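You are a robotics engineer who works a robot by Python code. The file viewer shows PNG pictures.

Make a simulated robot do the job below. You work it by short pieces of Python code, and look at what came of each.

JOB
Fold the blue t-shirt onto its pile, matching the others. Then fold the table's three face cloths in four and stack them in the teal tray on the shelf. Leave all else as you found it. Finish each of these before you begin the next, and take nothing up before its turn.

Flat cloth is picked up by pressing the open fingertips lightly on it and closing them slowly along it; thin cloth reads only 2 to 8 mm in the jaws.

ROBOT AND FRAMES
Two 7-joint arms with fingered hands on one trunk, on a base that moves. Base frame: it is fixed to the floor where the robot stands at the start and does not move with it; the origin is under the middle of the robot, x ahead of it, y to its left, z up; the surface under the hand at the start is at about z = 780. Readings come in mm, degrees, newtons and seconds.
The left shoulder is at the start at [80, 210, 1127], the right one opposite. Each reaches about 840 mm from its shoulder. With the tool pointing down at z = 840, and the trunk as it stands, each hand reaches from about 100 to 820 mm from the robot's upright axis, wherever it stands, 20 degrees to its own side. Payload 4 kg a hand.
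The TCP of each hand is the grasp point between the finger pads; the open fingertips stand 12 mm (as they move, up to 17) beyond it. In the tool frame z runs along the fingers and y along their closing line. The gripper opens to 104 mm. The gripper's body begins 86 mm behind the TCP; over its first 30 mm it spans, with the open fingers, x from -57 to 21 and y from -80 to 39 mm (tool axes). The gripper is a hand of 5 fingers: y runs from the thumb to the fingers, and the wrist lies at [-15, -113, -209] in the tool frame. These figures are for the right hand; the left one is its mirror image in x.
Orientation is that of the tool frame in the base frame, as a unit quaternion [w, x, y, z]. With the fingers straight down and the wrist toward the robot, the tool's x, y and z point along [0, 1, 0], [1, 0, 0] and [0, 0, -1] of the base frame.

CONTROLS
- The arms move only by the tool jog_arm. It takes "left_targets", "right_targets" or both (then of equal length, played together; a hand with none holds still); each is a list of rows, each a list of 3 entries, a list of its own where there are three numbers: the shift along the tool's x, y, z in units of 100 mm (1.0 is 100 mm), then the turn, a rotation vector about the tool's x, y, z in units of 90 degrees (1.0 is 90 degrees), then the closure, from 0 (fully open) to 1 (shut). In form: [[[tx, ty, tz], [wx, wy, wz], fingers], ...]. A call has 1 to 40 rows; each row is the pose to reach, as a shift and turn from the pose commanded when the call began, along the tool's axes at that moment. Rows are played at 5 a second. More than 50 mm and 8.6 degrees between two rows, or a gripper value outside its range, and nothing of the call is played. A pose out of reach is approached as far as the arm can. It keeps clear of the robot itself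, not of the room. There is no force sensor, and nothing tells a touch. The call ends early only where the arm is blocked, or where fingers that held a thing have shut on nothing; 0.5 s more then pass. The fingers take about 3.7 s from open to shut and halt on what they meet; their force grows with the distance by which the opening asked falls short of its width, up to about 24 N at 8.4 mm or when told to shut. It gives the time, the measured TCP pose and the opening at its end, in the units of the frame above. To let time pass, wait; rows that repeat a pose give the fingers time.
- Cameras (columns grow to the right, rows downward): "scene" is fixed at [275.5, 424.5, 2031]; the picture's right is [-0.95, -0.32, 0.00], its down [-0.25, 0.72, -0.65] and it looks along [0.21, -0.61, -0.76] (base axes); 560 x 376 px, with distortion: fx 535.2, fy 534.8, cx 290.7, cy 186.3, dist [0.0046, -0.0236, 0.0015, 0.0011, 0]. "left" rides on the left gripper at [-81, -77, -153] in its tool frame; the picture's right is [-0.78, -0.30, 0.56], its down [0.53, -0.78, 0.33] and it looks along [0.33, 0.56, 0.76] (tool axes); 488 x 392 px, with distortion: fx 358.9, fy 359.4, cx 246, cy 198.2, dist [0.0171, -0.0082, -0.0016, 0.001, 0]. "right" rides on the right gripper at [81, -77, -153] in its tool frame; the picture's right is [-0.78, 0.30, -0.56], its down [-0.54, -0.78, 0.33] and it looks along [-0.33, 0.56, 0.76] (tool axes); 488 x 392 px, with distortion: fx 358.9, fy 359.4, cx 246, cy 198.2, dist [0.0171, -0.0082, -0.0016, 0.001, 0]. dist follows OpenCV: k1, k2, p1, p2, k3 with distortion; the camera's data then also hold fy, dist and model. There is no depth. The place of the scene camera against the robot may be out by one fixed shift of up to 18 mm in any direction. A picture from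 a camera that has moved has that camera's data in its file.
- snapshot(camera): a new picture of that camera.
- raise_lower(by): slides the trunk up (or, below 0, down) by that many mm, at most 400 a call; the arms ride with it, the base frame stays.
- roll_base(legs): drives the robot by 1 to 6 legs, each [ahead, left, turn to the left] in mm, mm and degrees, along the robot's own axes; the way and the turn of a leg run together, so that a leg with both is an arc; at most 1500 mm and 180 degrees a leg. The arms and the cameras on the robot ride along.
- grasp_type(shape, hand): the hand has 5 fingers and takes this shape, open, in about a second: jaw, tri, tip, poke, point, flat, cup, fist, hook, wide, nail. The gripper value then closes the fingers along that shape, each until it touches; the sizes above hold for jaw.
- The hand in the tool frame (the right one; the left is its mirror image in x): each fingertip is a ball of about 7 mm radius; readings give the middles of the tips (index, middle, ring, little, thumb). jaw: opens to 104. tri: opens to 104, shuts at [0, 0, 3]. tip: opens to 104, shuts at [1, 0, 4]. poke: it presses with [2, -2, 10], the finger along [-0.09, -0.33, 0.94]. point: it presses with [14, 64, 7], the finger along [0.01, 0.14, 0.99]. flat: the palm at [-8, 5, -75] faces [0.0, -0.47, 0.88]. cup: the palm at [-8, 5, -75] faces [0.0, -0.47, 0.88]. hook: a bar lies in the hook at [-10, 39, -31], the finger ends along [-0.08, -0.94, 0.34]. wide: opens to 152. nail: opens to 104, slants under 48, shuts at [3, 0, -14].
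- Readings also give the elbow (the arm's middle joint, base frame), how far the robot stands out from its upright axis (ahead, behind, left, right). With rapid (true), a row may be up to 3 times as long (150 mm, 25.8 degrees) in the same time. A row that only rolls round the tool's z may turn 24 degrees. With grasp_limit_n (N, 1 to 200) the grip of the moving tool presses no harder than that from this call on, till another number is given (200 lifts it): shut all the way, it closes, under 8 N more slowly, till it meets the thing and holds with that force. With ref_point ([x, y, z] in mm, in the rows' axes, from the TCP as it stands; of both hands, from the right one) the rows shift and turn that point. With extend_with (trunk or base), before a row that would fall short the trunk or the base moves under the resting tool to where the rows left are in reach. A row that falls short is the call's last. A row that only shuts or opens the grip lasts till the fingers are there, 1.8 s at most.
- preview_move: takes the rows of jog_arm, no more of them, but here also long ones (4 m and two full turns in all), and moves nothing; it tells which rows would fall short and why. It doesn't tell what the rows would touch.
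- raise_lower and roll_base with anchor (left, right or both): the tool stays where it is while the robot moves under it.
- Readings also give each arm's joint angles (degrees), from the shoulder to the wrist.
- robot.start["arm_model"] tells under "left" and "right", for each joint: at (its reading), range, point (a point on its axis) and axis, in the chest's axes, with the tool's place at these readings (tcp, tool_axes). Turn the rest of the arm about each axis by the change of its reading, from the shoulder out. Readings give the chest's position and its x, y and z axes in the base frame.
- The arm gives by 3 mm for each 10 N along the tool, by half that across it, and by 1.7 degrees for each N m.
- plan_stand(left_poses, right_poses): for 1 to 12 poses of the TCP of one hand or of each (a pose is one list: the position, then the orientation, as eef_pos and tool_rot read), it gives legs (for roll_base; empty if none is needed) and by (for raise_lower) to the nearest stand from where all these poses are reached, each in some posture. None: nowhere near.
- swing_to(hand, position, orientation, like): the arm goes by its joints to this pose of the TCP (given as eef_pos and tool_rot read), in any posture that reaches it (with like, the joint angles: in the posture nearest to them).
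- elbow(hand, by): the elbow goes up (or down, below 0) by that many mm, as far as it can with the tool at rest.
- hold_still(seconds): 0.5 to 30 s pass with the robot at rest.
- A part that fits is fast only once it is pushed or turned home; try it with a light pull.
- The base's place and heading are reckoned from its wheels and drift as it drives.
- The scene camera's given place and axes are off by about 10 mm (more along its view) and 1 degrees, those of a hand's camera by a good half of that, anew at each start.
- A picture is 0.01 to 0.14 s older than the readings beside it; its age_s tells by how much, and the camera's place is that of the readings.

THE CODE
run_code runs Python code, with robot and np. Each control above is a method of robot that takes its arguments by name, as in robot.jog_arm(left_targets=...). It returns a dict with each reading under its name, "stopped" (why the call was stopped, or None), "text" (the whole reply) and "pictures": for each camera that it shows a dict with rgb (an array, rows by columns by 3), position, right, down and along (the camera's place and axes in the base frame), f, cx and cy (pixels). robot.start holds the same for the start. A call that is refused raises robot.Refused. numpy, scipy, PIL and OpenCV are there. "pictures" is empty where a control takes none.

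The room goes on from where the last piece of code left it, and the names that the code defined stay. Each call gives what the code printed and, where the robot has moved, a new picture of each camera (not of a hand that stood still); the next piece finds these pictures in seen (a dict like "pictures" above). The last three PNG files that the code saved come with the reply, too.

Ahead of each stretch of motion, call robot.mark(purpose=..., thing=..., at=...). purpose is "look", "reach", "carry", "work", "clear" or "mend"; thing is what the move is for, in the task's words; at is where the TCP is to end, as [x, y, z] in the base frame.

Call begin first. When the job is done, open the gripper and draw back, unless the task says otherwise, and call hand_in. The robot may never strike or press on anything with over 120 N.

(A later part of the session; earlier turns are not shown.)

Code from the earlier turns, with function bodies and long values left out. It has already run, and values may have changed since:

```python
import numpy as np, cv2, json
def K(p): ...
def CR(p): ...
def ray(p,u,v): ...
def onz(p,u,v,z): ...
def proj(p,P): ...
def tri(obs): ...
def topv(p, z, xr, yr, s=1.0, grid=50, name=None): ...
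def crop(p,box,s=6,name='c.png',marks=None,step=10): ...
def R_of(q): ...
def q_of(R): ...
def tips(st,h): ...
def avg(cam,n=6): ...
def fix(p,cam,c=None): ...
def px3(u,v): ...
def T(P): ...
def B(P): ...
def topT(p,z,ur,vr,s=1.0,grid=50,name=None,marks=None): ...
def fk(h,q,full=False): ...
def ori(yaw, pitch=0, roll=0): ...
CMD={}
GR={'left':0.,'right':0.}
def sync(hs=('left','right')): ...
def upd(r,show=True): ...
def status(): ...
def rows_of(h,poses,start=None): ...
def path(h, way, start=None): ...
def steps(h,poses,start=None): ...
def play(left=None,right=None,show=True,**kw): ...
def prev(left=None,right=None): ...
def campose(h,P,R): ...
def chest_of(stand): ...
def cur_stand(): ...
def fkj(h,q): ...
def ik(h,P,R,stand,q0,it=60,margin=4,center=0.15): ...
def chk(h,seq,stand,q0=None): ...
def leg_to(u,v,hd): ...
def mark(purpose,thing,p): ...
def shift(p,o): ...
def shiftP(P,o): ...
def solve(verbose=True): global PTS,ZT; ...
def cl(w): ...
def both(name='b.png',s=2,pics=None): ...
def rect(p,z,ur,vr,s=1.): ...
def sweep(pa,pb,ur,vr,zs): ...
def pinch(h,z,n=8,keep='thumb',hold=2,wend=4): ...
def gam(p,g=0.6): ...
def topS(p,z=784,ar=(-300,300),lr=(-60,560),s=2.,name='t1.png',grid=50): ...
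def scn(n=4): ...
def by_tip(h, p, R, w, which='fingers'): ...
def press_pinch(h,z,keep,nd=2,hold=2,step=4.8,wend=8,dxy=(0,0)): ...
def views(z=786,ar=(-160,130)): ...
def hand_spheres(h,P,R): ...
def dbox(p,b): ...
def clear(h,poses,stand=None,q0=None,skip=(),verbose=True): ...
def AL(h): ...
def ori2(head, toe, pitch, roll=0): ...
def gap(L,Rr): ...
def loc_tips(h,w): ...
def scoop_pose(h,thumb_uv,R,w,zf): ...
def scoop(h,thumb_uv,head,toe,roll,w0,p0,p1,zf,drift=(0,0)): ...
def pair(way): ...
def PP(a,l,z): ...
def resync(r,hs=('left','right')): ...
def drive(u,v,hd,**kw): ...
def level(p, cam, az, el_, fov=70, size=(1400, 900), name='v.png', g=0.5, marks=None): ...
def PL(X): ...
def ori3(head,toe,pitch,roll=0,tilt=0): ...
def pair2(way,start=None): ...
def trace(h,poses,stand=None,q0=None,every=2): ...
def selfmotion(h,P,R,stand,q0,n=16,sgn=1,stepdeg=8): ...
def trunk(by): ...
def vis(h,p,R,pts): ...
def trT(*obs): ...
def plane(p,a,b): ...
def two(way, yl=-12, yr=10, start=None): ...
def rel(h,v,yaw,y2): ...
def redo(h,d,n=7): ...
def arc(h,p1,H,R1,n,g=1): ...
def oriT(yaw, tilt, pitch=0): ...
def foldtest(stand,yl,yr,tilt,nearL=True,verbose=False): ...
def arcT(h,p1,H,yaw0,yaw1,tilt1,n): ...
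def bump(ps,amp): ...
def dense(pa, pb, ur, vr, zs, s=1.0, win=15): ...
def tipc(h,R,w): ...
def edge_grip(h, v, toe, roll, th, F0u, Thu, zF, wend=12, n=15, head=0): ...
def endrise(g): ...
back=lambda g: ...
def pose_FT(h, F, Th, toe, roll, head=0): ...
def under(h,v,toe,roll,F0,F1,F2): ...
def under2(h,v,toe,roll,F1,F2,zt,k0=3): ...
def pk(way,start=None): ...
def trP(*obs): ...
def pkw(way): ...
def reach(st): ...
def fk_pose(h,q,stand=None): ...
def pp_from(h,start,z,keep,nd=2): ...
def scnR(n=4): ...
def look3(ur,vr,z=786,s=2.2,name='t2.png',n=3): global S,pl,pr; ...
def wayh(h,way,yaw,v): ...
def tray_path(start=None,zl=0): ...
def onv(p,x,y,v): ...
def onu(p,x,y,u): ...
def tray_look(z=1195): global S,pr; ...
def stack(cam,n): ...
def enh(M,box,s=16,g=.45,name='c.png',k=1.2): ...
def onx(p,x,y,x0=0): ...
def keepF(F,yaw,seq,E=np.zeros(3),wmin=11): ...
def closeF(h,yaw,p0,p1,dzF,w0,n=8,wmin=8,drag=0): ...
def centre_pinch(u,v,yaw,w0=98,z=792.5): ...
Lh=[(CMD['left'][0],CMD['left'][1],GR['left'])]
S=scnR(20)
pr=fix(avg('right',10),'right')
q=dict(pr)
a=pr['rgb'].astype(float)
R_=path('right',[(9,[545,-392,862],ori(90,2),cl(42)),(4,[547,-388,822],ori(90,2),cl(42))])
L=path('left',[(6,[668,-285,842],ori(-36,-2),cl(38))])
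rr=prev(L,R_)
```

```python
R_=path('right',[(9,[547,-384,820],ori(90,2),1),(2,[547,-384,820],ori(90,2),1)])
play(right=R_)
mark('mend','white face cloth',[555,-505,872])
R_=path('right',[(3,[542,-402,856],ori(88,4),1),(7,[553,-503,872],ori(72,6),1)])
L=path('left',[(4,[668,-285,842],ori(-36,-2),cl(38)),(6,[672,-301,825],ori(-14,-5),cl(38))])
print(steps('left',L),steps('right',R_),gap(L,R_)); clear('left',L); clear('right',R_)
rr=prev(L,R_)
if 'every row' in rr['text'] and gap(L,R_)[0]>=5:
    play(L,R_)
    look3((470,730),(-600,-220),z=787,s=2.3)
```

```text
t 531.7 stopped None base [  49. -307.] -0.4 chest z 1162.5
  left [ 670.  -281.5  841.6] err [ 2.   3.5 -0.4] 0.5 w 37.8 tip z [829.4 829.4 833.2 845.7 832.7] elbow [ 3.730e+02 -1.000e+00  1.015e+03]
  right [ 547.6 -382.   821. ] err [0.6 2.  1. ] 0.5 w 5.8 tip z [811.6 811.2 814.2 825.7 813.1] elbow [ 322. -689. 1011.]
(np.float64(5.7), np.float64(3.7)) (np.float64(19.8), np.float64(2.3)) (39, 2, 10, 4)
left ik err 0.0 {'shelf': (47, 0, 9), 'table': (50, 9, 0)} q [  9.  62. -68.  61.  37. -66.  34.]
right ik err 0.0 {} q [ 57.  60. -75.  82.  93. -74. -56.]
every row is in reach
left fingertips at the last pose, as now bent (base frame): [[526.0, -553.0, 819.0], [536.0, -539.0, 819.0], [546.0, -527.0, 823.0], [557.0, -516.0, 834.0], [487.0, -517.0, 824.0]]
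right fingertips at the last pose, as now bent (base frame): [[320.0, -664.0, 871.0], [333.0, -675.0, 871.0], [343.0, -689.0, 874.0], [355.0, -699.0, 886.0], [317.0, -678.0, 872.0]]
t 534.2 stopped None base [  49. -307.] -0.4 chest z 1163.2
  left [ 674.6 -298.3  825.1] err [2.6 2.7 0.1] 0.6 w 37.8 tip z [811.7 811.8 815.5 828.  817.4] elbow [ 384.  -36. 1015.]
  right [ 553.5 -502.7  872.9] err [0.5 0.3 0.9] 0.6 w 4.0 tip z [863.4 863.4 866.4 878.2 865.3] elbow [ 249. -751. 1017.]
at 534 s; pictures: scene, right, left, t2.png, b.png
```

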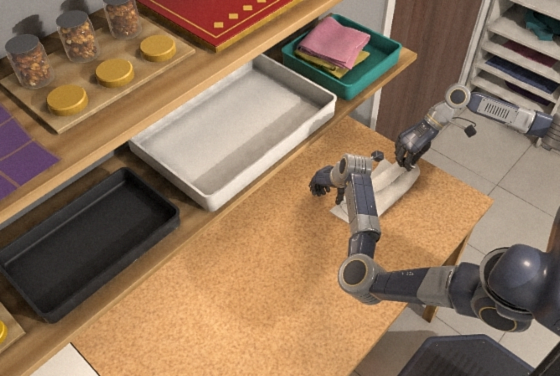

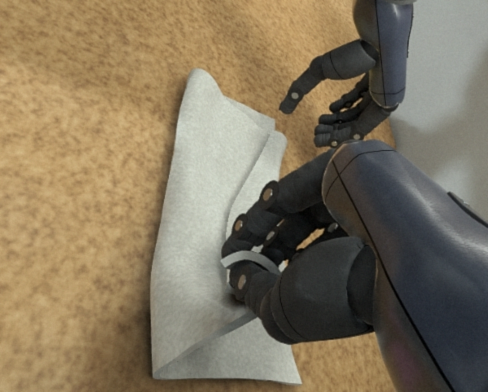

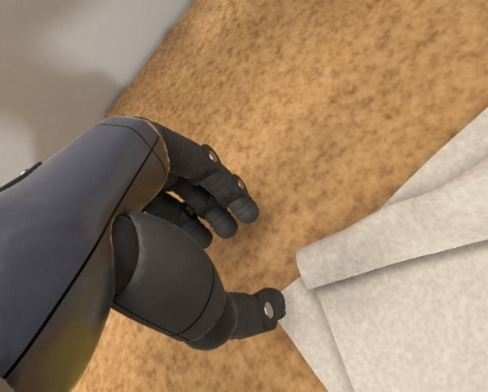

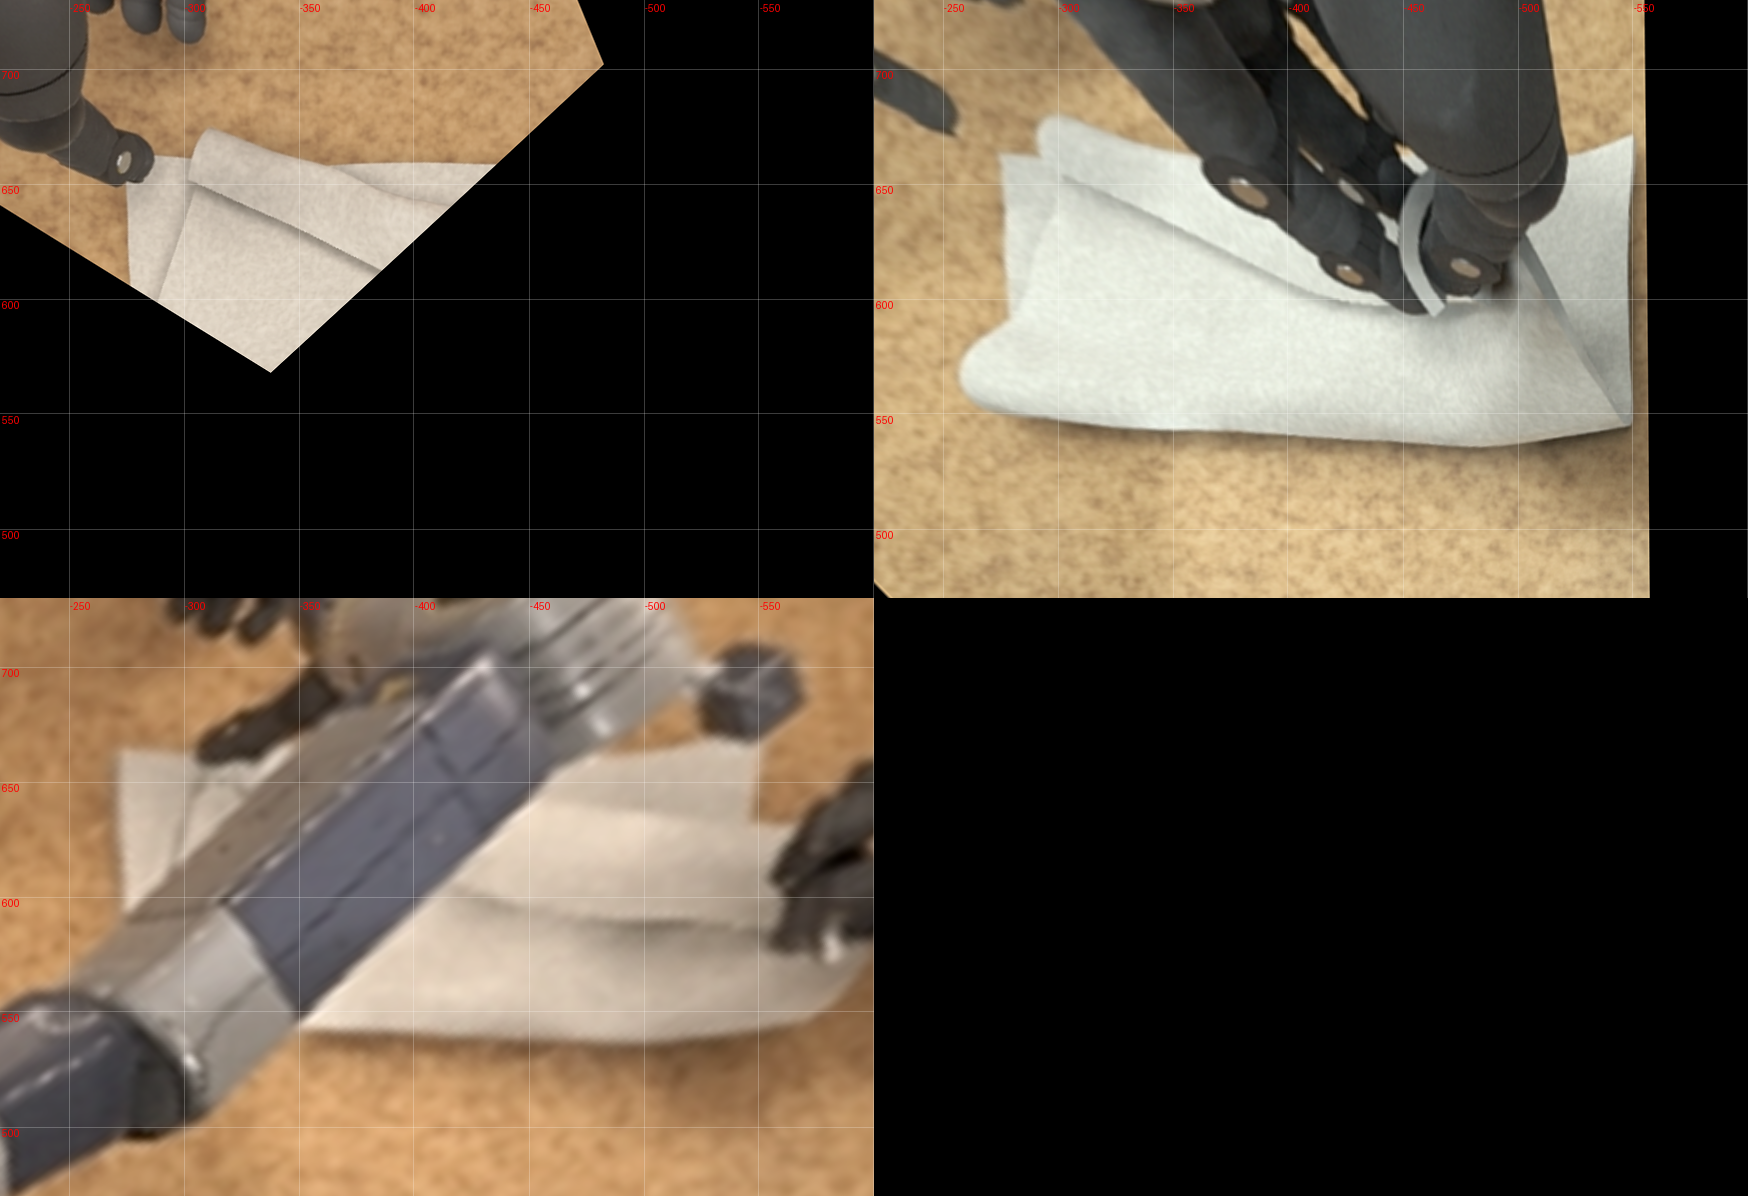

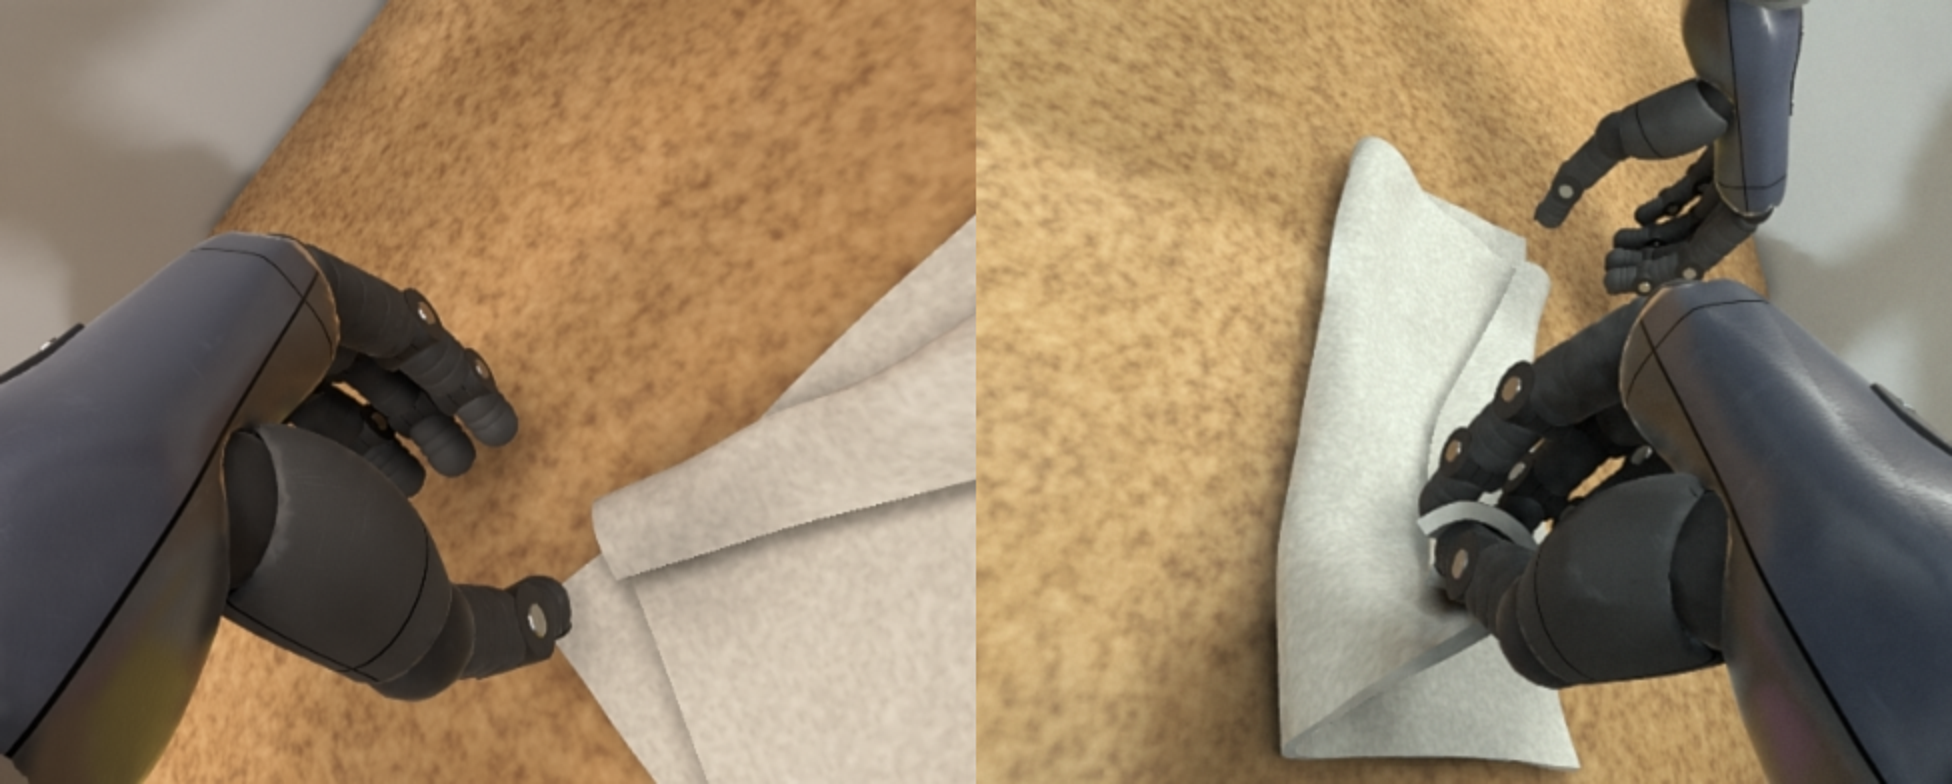

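```python
mark('mend','white face cloth',[643,-321,799])
L=path('left',[(3,[656,-329,817],ori(-26,-2),cl(42)),(2,[655.5,-331,806],ori(-27,-1),cl(42))])
L=L+pp_from('left',L[-1],798.5,'thumb')
Rh=[(CMD['right'][0],CMD['right'][1],1)]
print(steps('left',L),gap(L,Rh),T(L[-1][0]))
rr=prev(left=L)
if 'every row' in rr['text'] and gap(L,Rh)[0]>=5:
    play(left=L)
    look3((470,730),(-600,-220),z=787,s=2.3)
for vc in (-300,-260):
    Lp=path('left',[(5,[590,vc+75,890],ori(-22,4),1),(8,[490,vc+120,1075],ori(-18,4),1),(4,[535,vc+120,1020],ori(-18,5),1),(8,[688,vc+120,885],ori(-18,5),1),(8,[545,vc+120,816],ori(-18,0),1)])
    Rp=path('right',[(5,[535,vc-175,915],ori(76,15),1),(8,[490,vc-120,1075],ori(85,35),1),(4,[535,vc-120,1020],ori(85,35),1),(8,[688,vc-120,885],ori(85,35),1),(8,[530,vc-120,816],ori(90,30),1)])
    print(vc,gap(Lp,Rp)); clear('left',Lp); clear('right',Rp); rr=prev(Lp,Rp)
```

```text
(np.float64(15.4), np.float64(4.1)) (42, 6, 10, 2) [ 640.35288909 -323.2821615   798.5       ]
every row is in reach
left fingertips at the last pose, as now bent (base frame): [[483.0, -565.0, 794.0], [496.0, -554.0, 794.0], [509.0, -544.0, 798.0], [522.0, -536.0, 810.0], [453.0, -521.0, 796.0]]
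t 538.4 stopped None base [  49. -307.] -0.4 chest z 1163.1
  left [ 642.3 -320.5  798.8] err [2.  2.8 0.3] 0.4 w 10.3 tip z [787.6 787.4 792.4 803.4 793.3] elbow [363. -21. 990.]
  right [ 553.4 -502.5  872.8] err [0.4 0.5 0.8] 0.6 w 4.0 tip z [863.3 863.3 866.3 878.  865.2] elbow [ 249. -751. 1017.]
-300 (62, 0, 10, 2)
left ik err 0.0 {'shelf': (35, 23, 9), 'table': (34, 0, 0)} q [ 53.  48. -89. 103.  31. -67.  30.]
right ik err 0.2 {'shelf': (34, 19, 9), 'table': (36, 32, 7)} q [ 45.  40. -58.  65. 100. -85. -89.]
every row is in reach
left fingertips at the last pose, as now bent (base frame): [[443.0, -387.0, 811.0], [453.0, -371.0, 811.0], [459.0, -357.0, 815.0], [471.0, -346.0, 827.0], [434.0, -374.0, 816.0]]
right fingertips at the last pose, as now bent (base frame): [[325.0, -579.0, 818.0], [344.0, -586.0, 819.0], [356.0, -597.0, 819.0], [369.0, -607.0, 831.0], [329.0, -591.0, 816.0]]
-260 (62, 0, 10, 2)
left ik err 0.0 {'shelf': (35, 23, 9), 'table': (34, 0, 0)} q [ 61.  47. -88. 103.  35. -66.  22.]
right ik err 0.3 {'shelf': (28, 19, 9), 'table': (36, 32, 7)} q [ 39.  37. -54.  67.  96. -82. -85.]
every row is in reach
left fingertips at the last pose, as now bent (base frame): [[458.0, -350.0, 811.0], [468.0, -334.0, 811.0], [474.0, -320.0, 815.0], [486.0, -309.0, 827.0], [449.0, -337.0, 816.0]]
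right fingertips at the last pose, as now bent (base frame): [[340.0, -542.0, 818.0], [359.0, -549.0, 819.0], [371.0, -560.0, 819.0], [384.0, -570.0, 831.0], [345.0, -554.0, 816.0]]
at 539 s; pictures: scene, left, t2.png, b.png
```

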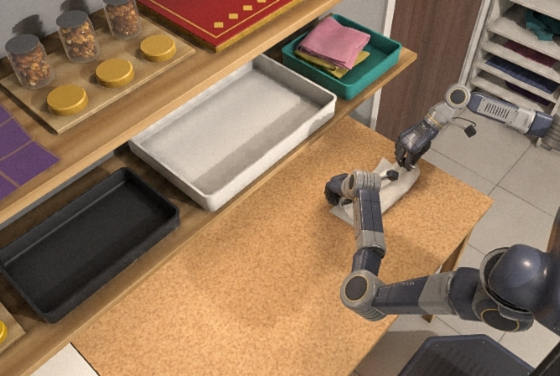

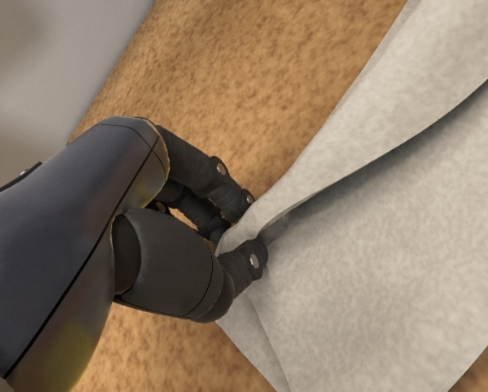

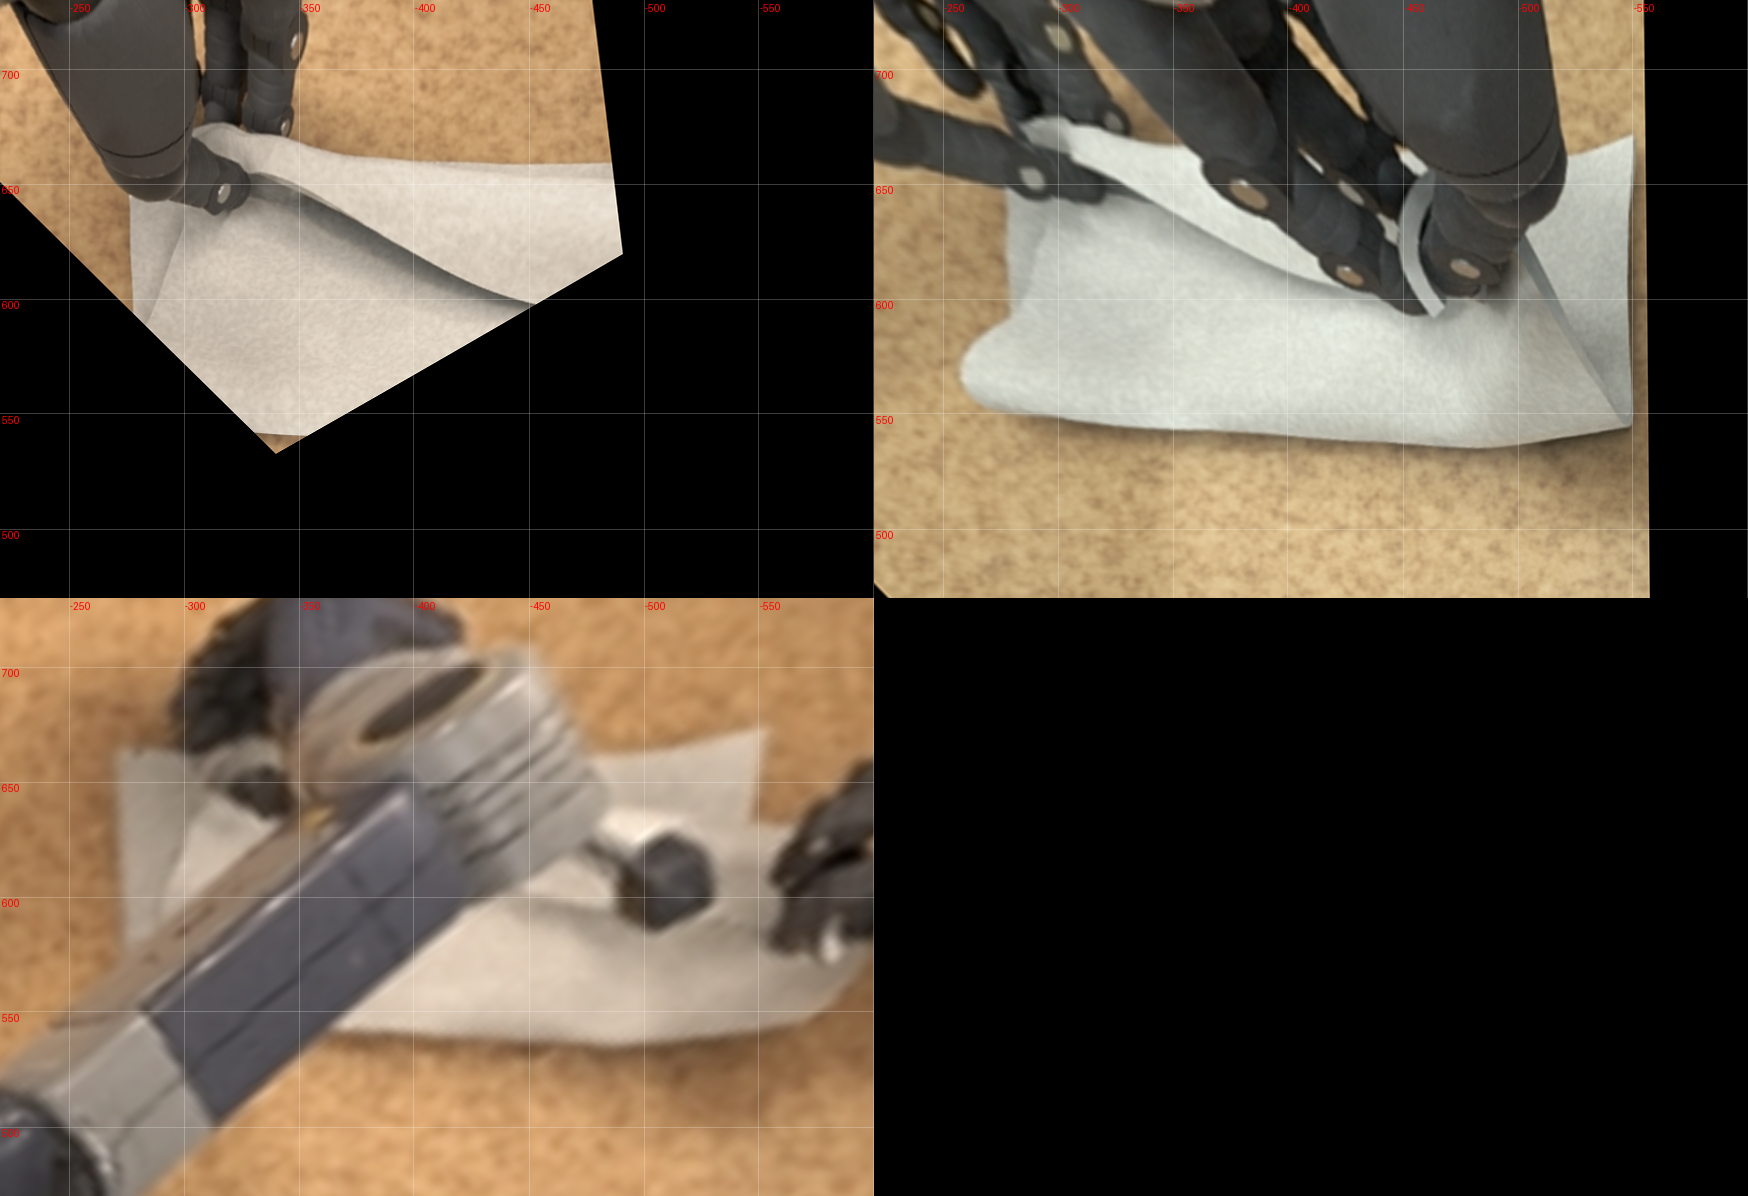

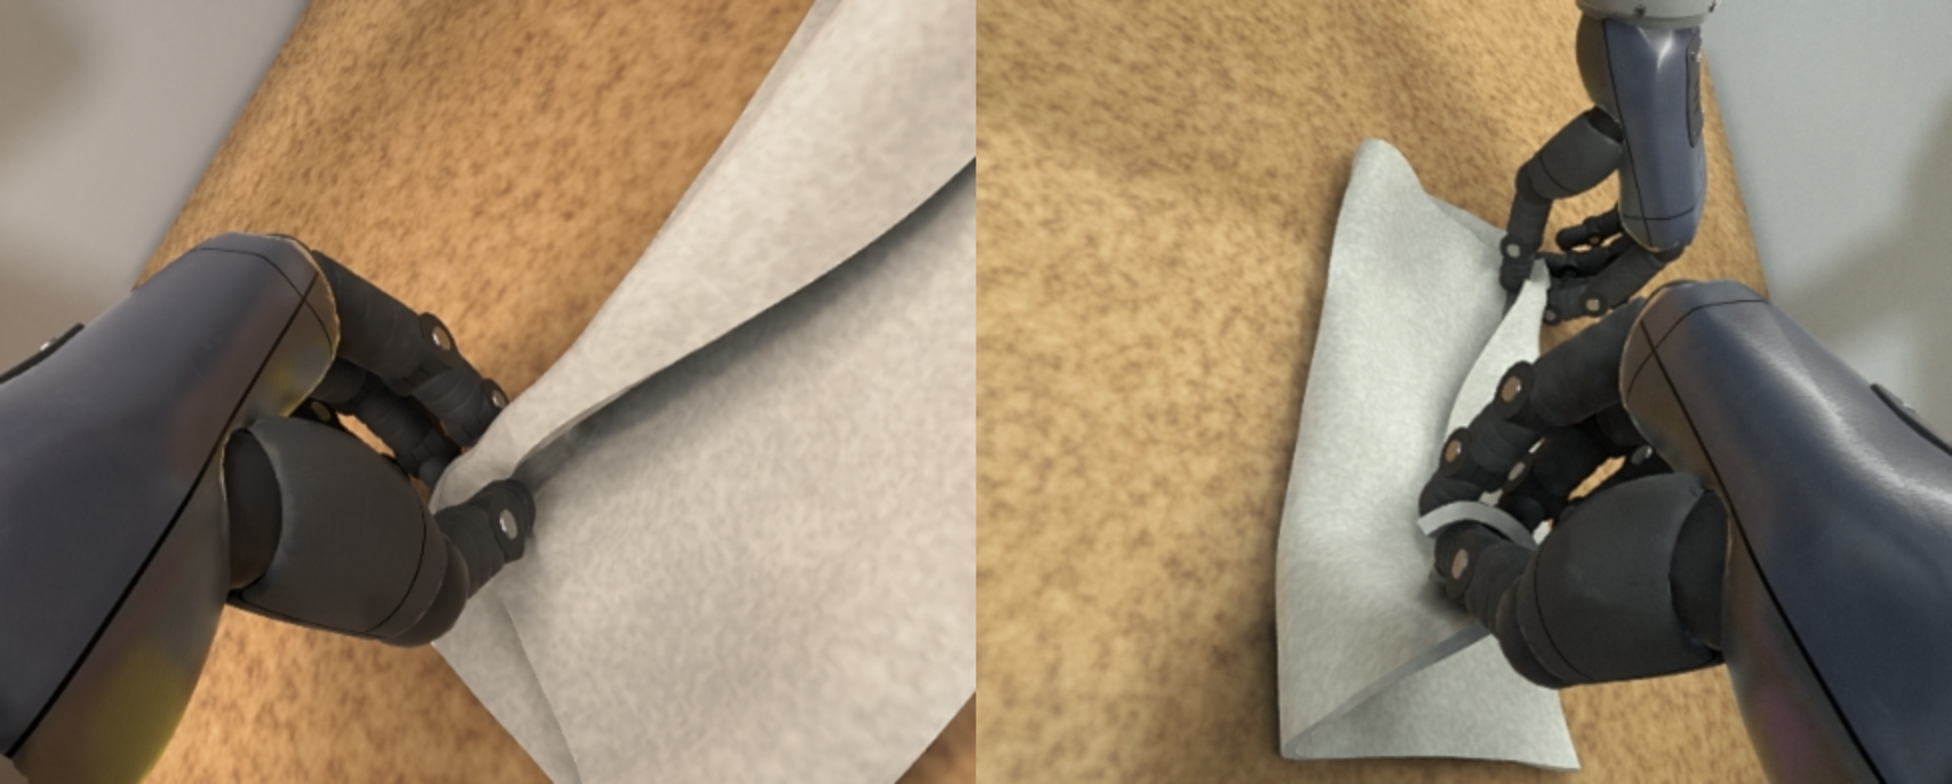

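```python
VC=-300
mark('mend','white face cloth',[490,VC,1075])
L=path('left',[(5,[585,-245,895],ori(-22,4),1),(5,[515,-200,1000],ori(-19,6),1),(4,[490,VC+120,1070],ori(-18,4),1)])
R_=path('right',[(5,[535,-475,920],ori(76,14),1),(5,[503,-438,1015],ori(82,26),1),(4,[484,VC-120,1085],ori(85,35),1)])
print(steps('left',L),steps('right',R_),gap(L,R_)); clear('left',L); clear('right',R_)
print([round(float(np.linalg.norm(a[0]-b[0]))) for a,b in zip(L,R_)])
rr=prev(L,R_)
if 'every row' in rr['text']:
    play(L,R_); Pq=both('b.png',2); S=scnR(4); crop(S,(290,110,470,290),6,'c.png')
```

```text
(np.float64(35.8), np.float64(1.4)) (np.float64(24.5), np.float64(2.7)) (60, 0, 10, 2)
left ik err 0.0 {'table': (34, 0, 0)} q [ 53.  95. -66. 120.  75. -82.  50.]
right ik err 0.0 {} q [ 53.  60. -50.  96. 117. -82. -47.]
[214, 218, 225, 232, 237, 238, 239, 239, 239, 239, 239, 240, 240, 241]
every row is in reach
left fingertips at the last pose, as now bent (base frame): [[391.0, -366.0, 1066.0], [402.0, -350.0, 1066.0], [408.0, -335.0, 1070.0], [419.0, -324.0, 1082.0], [382.0, -353.0, 1070.0]]
right fingertips at the last pose, as now bent (base frame): [[280.0, -562.0, 1087.0], [299.0, -571.0, 1088.0], [310.0, -582.0, 1088.0], [322.0, -594.0, 1099.0], [284.0, -574.0, 1085.0]]
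t 542.2 stopped None base [  49. -307.] -0.4 chest z 1163.6
  left [ 489.4 -178.  1068.6] err [-0.6  2.  -1.4] 0.5 w 6.8 tip z [1059.  1058.7 1062.4 1074.5 1063. ] elbow [ 329.  112. 1089.]
  right [ 482.2 -418.8 1085.7] err [-1.8  1.2  0.7] 0.6 w 3.4 tip z [1079.9 1081.5 1081.1 1091.3 1077.7] elbow [ 258. -750. 1023.]
at 543 s; pictures: scene, right, left, b.png, c.png
```

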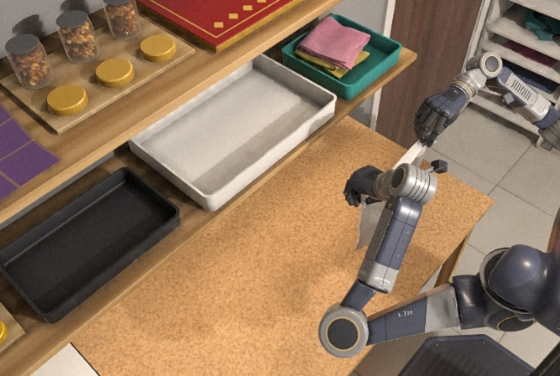

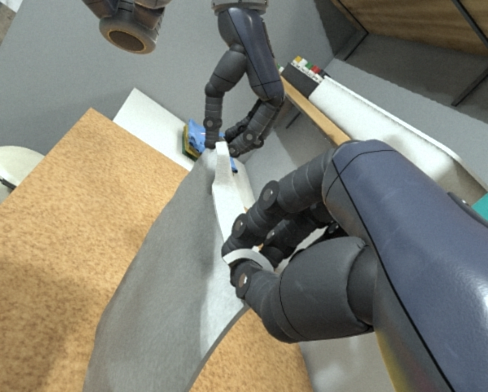

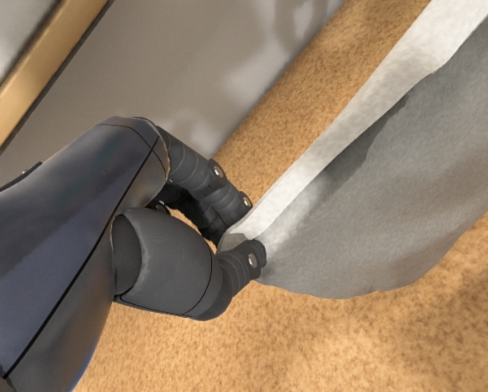

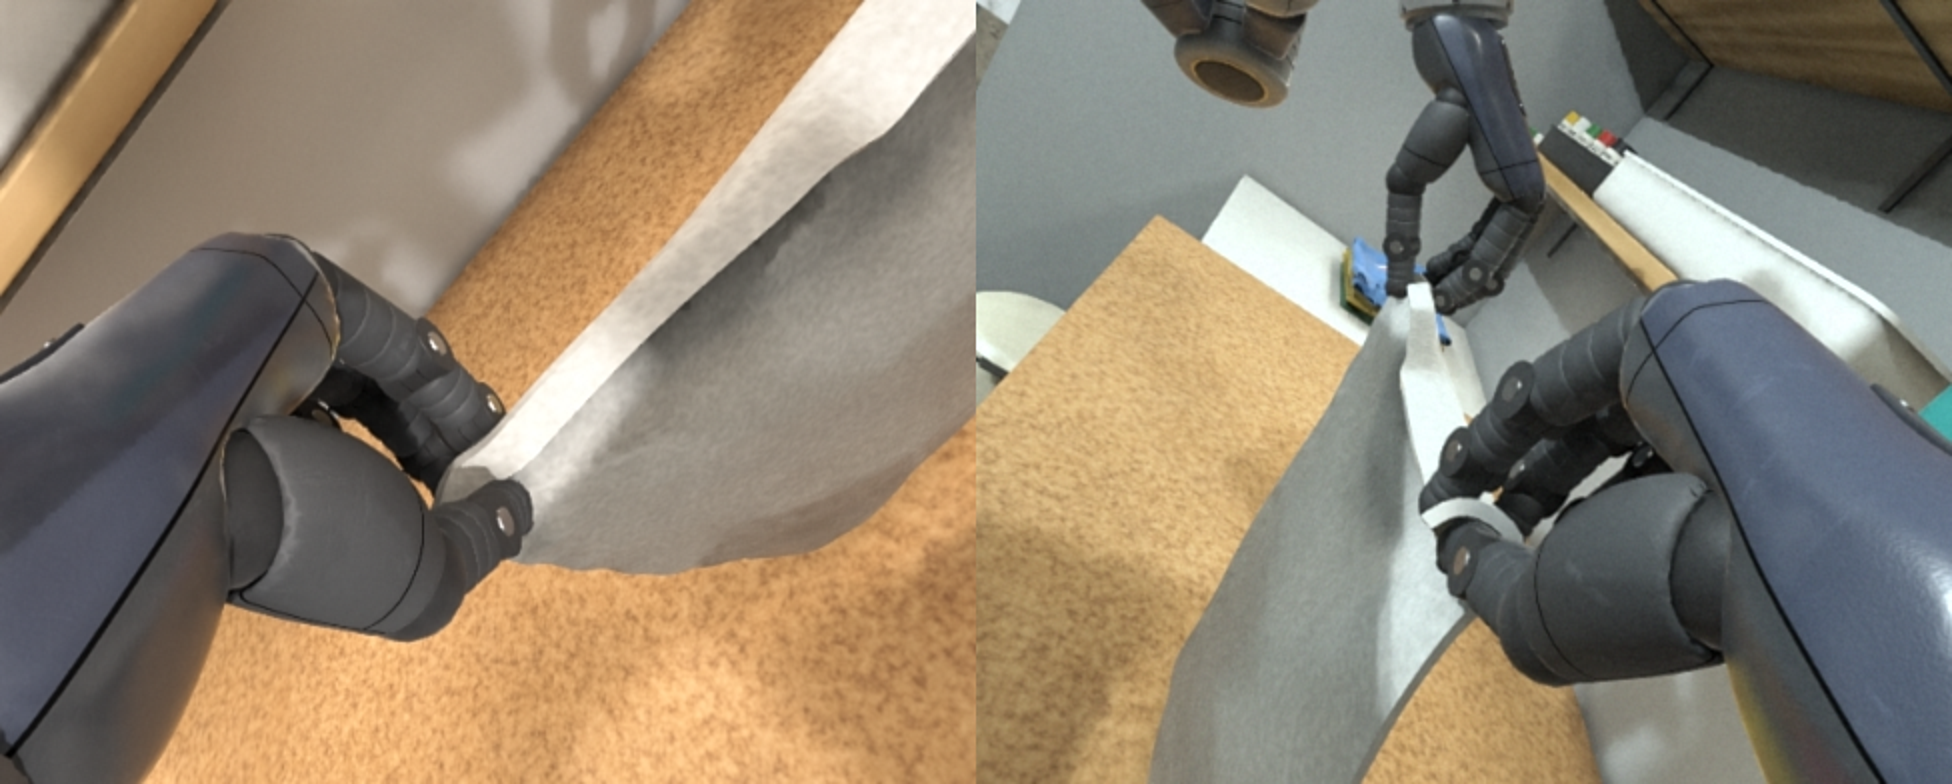

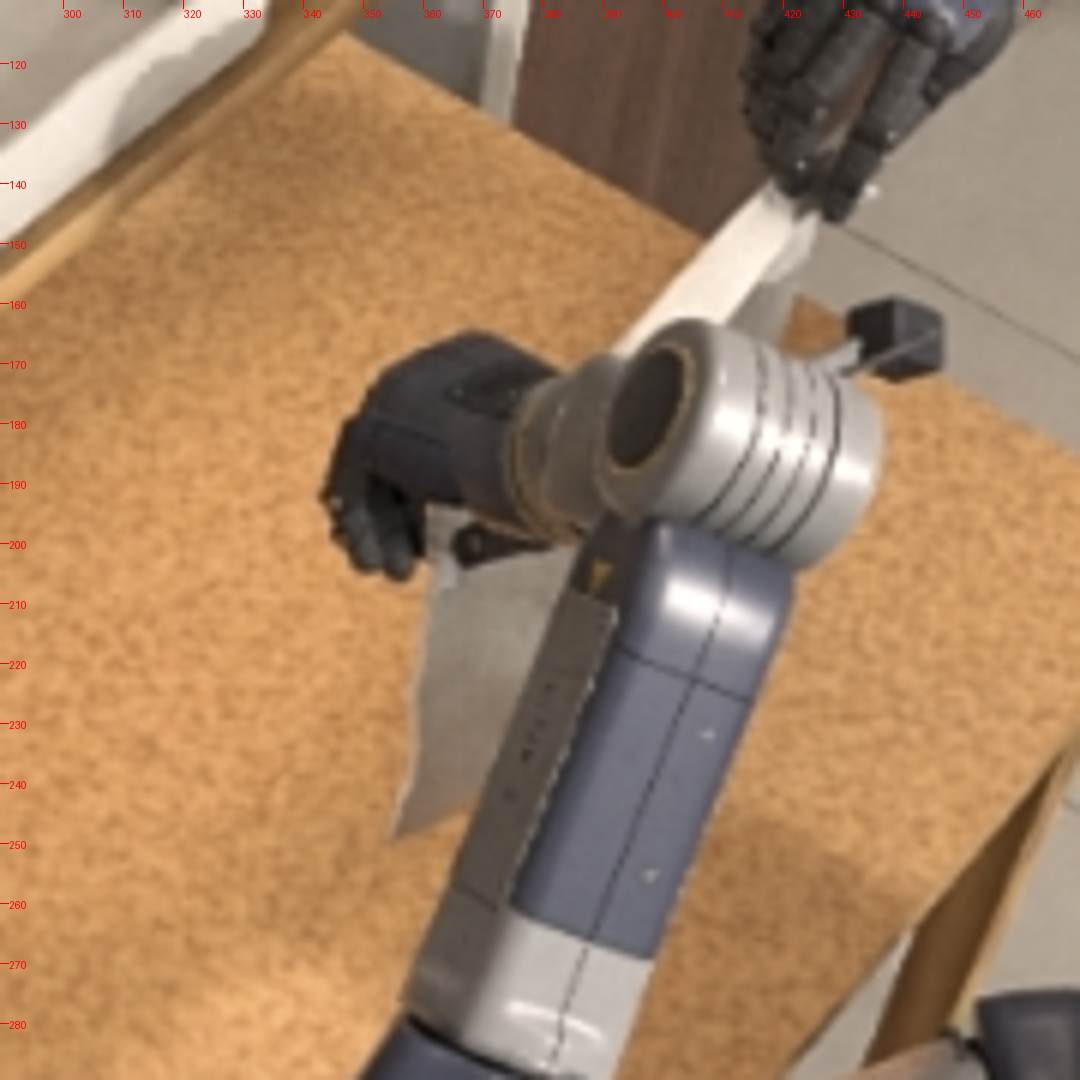

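```python
pl=fix(avg('left',4),'left'); pr=fix(avg('right',4),'right')
print('BL',trT((S,354.5,249.5),(pl,410,275),(pr,102,328)))
for x,y in [(450,246),(487,212)]: print([onu(pl,x,y,u) for u in (480,490,500,510)])
for x,y in [(90,365),(88,391)]: print([onu(pr,x,y,u) for u in (470,480,490,500)])
for x,y in [(245,308),(225,332),(195,390)]: print('side',[onv(pr,x,y,v) for v in (-420,-435)])
print('side scene',[onv(S,x,y,-428) for x,y in [(424,152),(421,162),(420,168)]])
```

```text
BL (array([ 521. , -218.8,  786.8]), array([6. , 7.4, 4.1]))
[array([ 480., -266.,  887.]), array([ 490., -270.,  856.]), array([ 500., -274.,  824.]), array([ 510., -277.,  793.])]
[array([ 480., -306.,  884.]), array([ 490., -314.,  852.]), array([ 500., -322.,  820.]), array([ 510., -329.,  788.])]
[array([ 470., -376.,  925.]), array([ 480., -354.,  895.]), array([ 490., -331.,  866.]), array([ 500., -308.,  836.])]
[array([ 470., -403.,  935.]), array([ 480., -383.,  906.]), array([ 490., -363.,  878.]), array([ 500., -344.,  849.])]
side [array([ 500., -420., 1064.]), array([ 488., -435., 1075.])]
side [array([ 502., -420., 1043.]), array([ 490., -435., 1056.])]
side [array([ 518., -420.,  991.]), array([ 505., -435., 1009.])]
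side scene [array([ 489., -428., 1034.]), array([ 490., -428.,  995.]), array([ 489., -428.,  972.])]
at 546 s; pictures: none, as the robot has not moved
```

```python
pl=fix(avg('left',3),'left'); pr=fix(avg('right',3),'right'); S=scnR(4)
crop(gam(S,.9),(330,190,410,270),10,'c.png'); crop(gam(pl,.8),(230,120,488,320),4,'d.png',step=20); crop(gam(pr,.8),(60,130,300,392),4,'e.png',step=20)
r=robot.snapshot(camera='left'); print(r['text'][:300])
```

```text
taken
at 546 s; pictures: c.png, d.png, e.png
```

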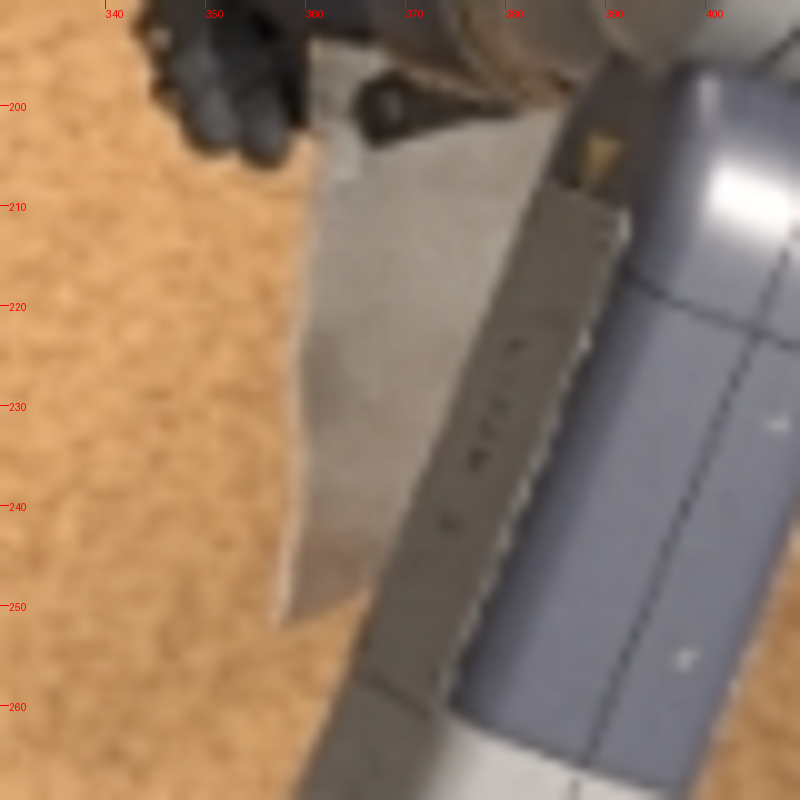

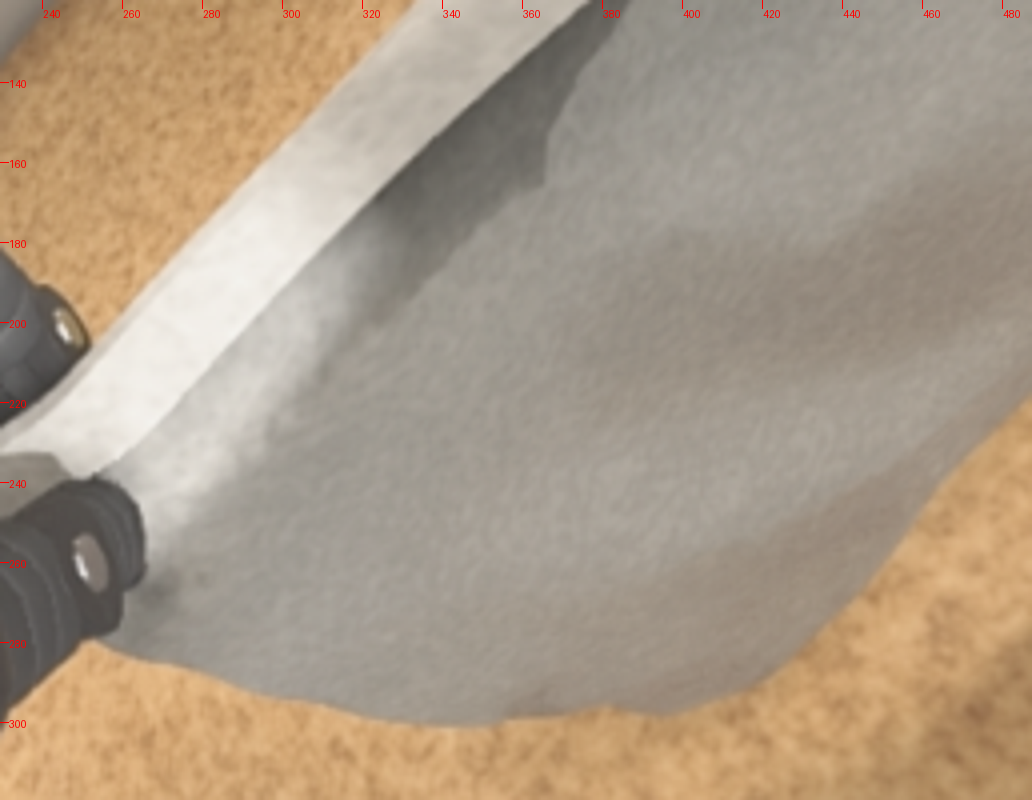

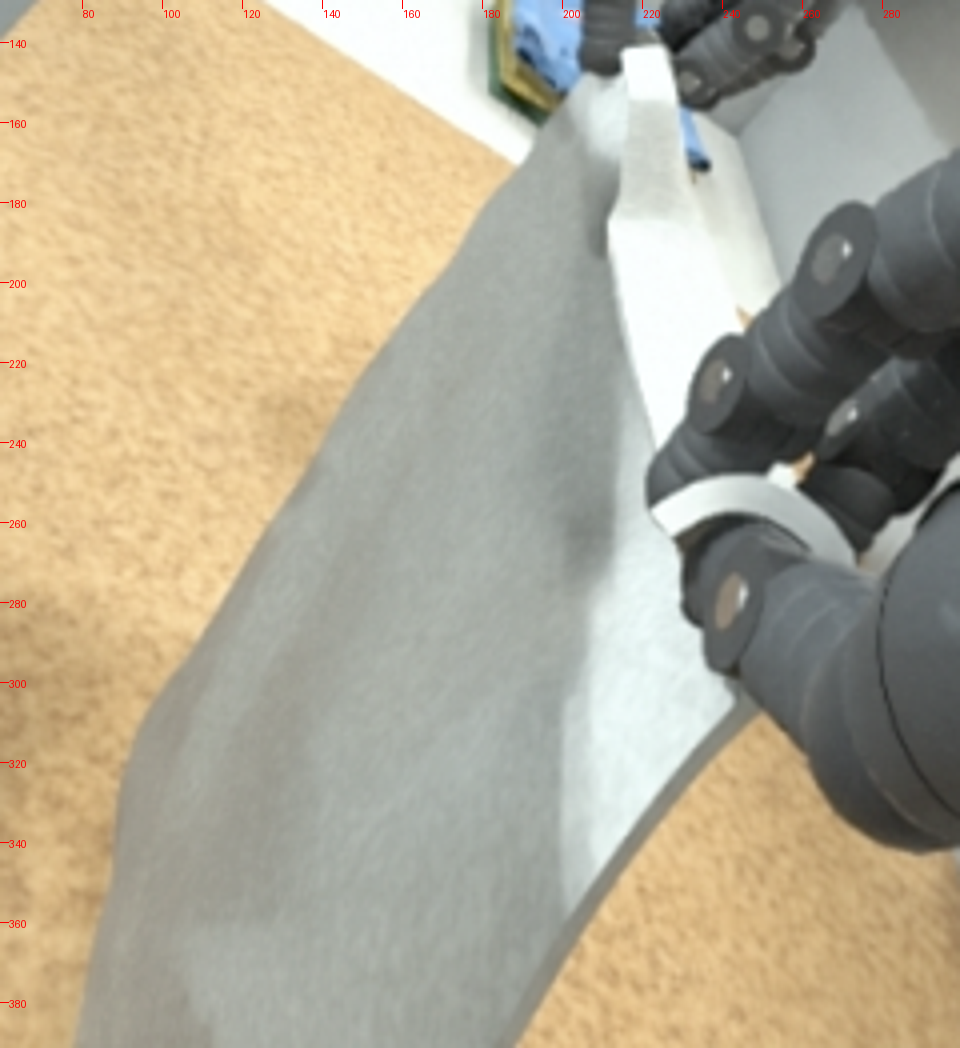

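```python
print([onv(S,357.5,252,v) for v in (-165,-175,-185)])
mark('work','white face cloth',[685,VC,880])
L=path('left',[(3,[486,VC+120,1030],ori(-18,4),1),(3,[540,VC+120,1006],ori(-18,5),1),(8,[686,VC+120,876],ori(-18,5),1)])
R_=path('right',[(3,[478,VC-120,1044],ori(85,35),1),(3,[532,VC-120,1020],ori(85,35),1),(8,[678,VC-120,890],ori(85,35),1)])
print(steps('left',L),steps('right',R_),gap(L,R_)); clear('left',L); clear('right',R_)
rr=prev(L,R_)
if 'every row' in rr['text']:
    play(L,R_); look3((440,760),(-500,-100),z=785,s=2.1)
```

```text
[array([ 485., -165.,  870.]), array([ 491., -175.,  852.]), array([ 497., -185.,  835.])]
(np.float64(32.4), np.float64(0.3)) (np.float64(32.4), np.float64(0.0)) (164, 0, 2, 0)
left ik err 0.1 {'shelf': (46, 12, 9)} q [ 35.  67. -80.  77.  49. -55.  26.]
right ik err 0.2 {'shelf': (35, 8, 9)} q [ 18.  65. -39.  20. 107. -88. -98.]
every row is in reach
left fingertips at the last pose, as now bent (base frame): [[575.0, -439.0, 873.0], [583.0, -424.0, 873.0], [588.0, -408.0, 876.0], [599.0, -398.0, 888.0], [565.0, -426.0, 877.0]]
right fingertips at the last pose, as now bent (base frame): [[461.0, -636.0, 894.0], [482.0, -643.0, 895.0], [492.0, -656.0, 895.0], [503.0, -669.0, 905.0], [465.0, -648.0, 891.0]]
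t 549.5 stopped None base [  49. -307.] -0.4 chest z 1162.6
  left [ 685.7 -176.7  876.4] err [-0.3  3.3  0.4] 0.4 w 6.8 tip z [867.  866.6 870.1 882.2 870.8] elbow [ 332.   63. 1010.]
  right [ 677.9 -416.6  892.8] err [-0.1  3.4  2.8] 0.7 w 3.4 tip z [887.1 888.7 888.2 898.3 884.8] elbow [ 372. -633. 1033.]
at 550 s; pictures: scene, right, left, t2.png, b.png
```

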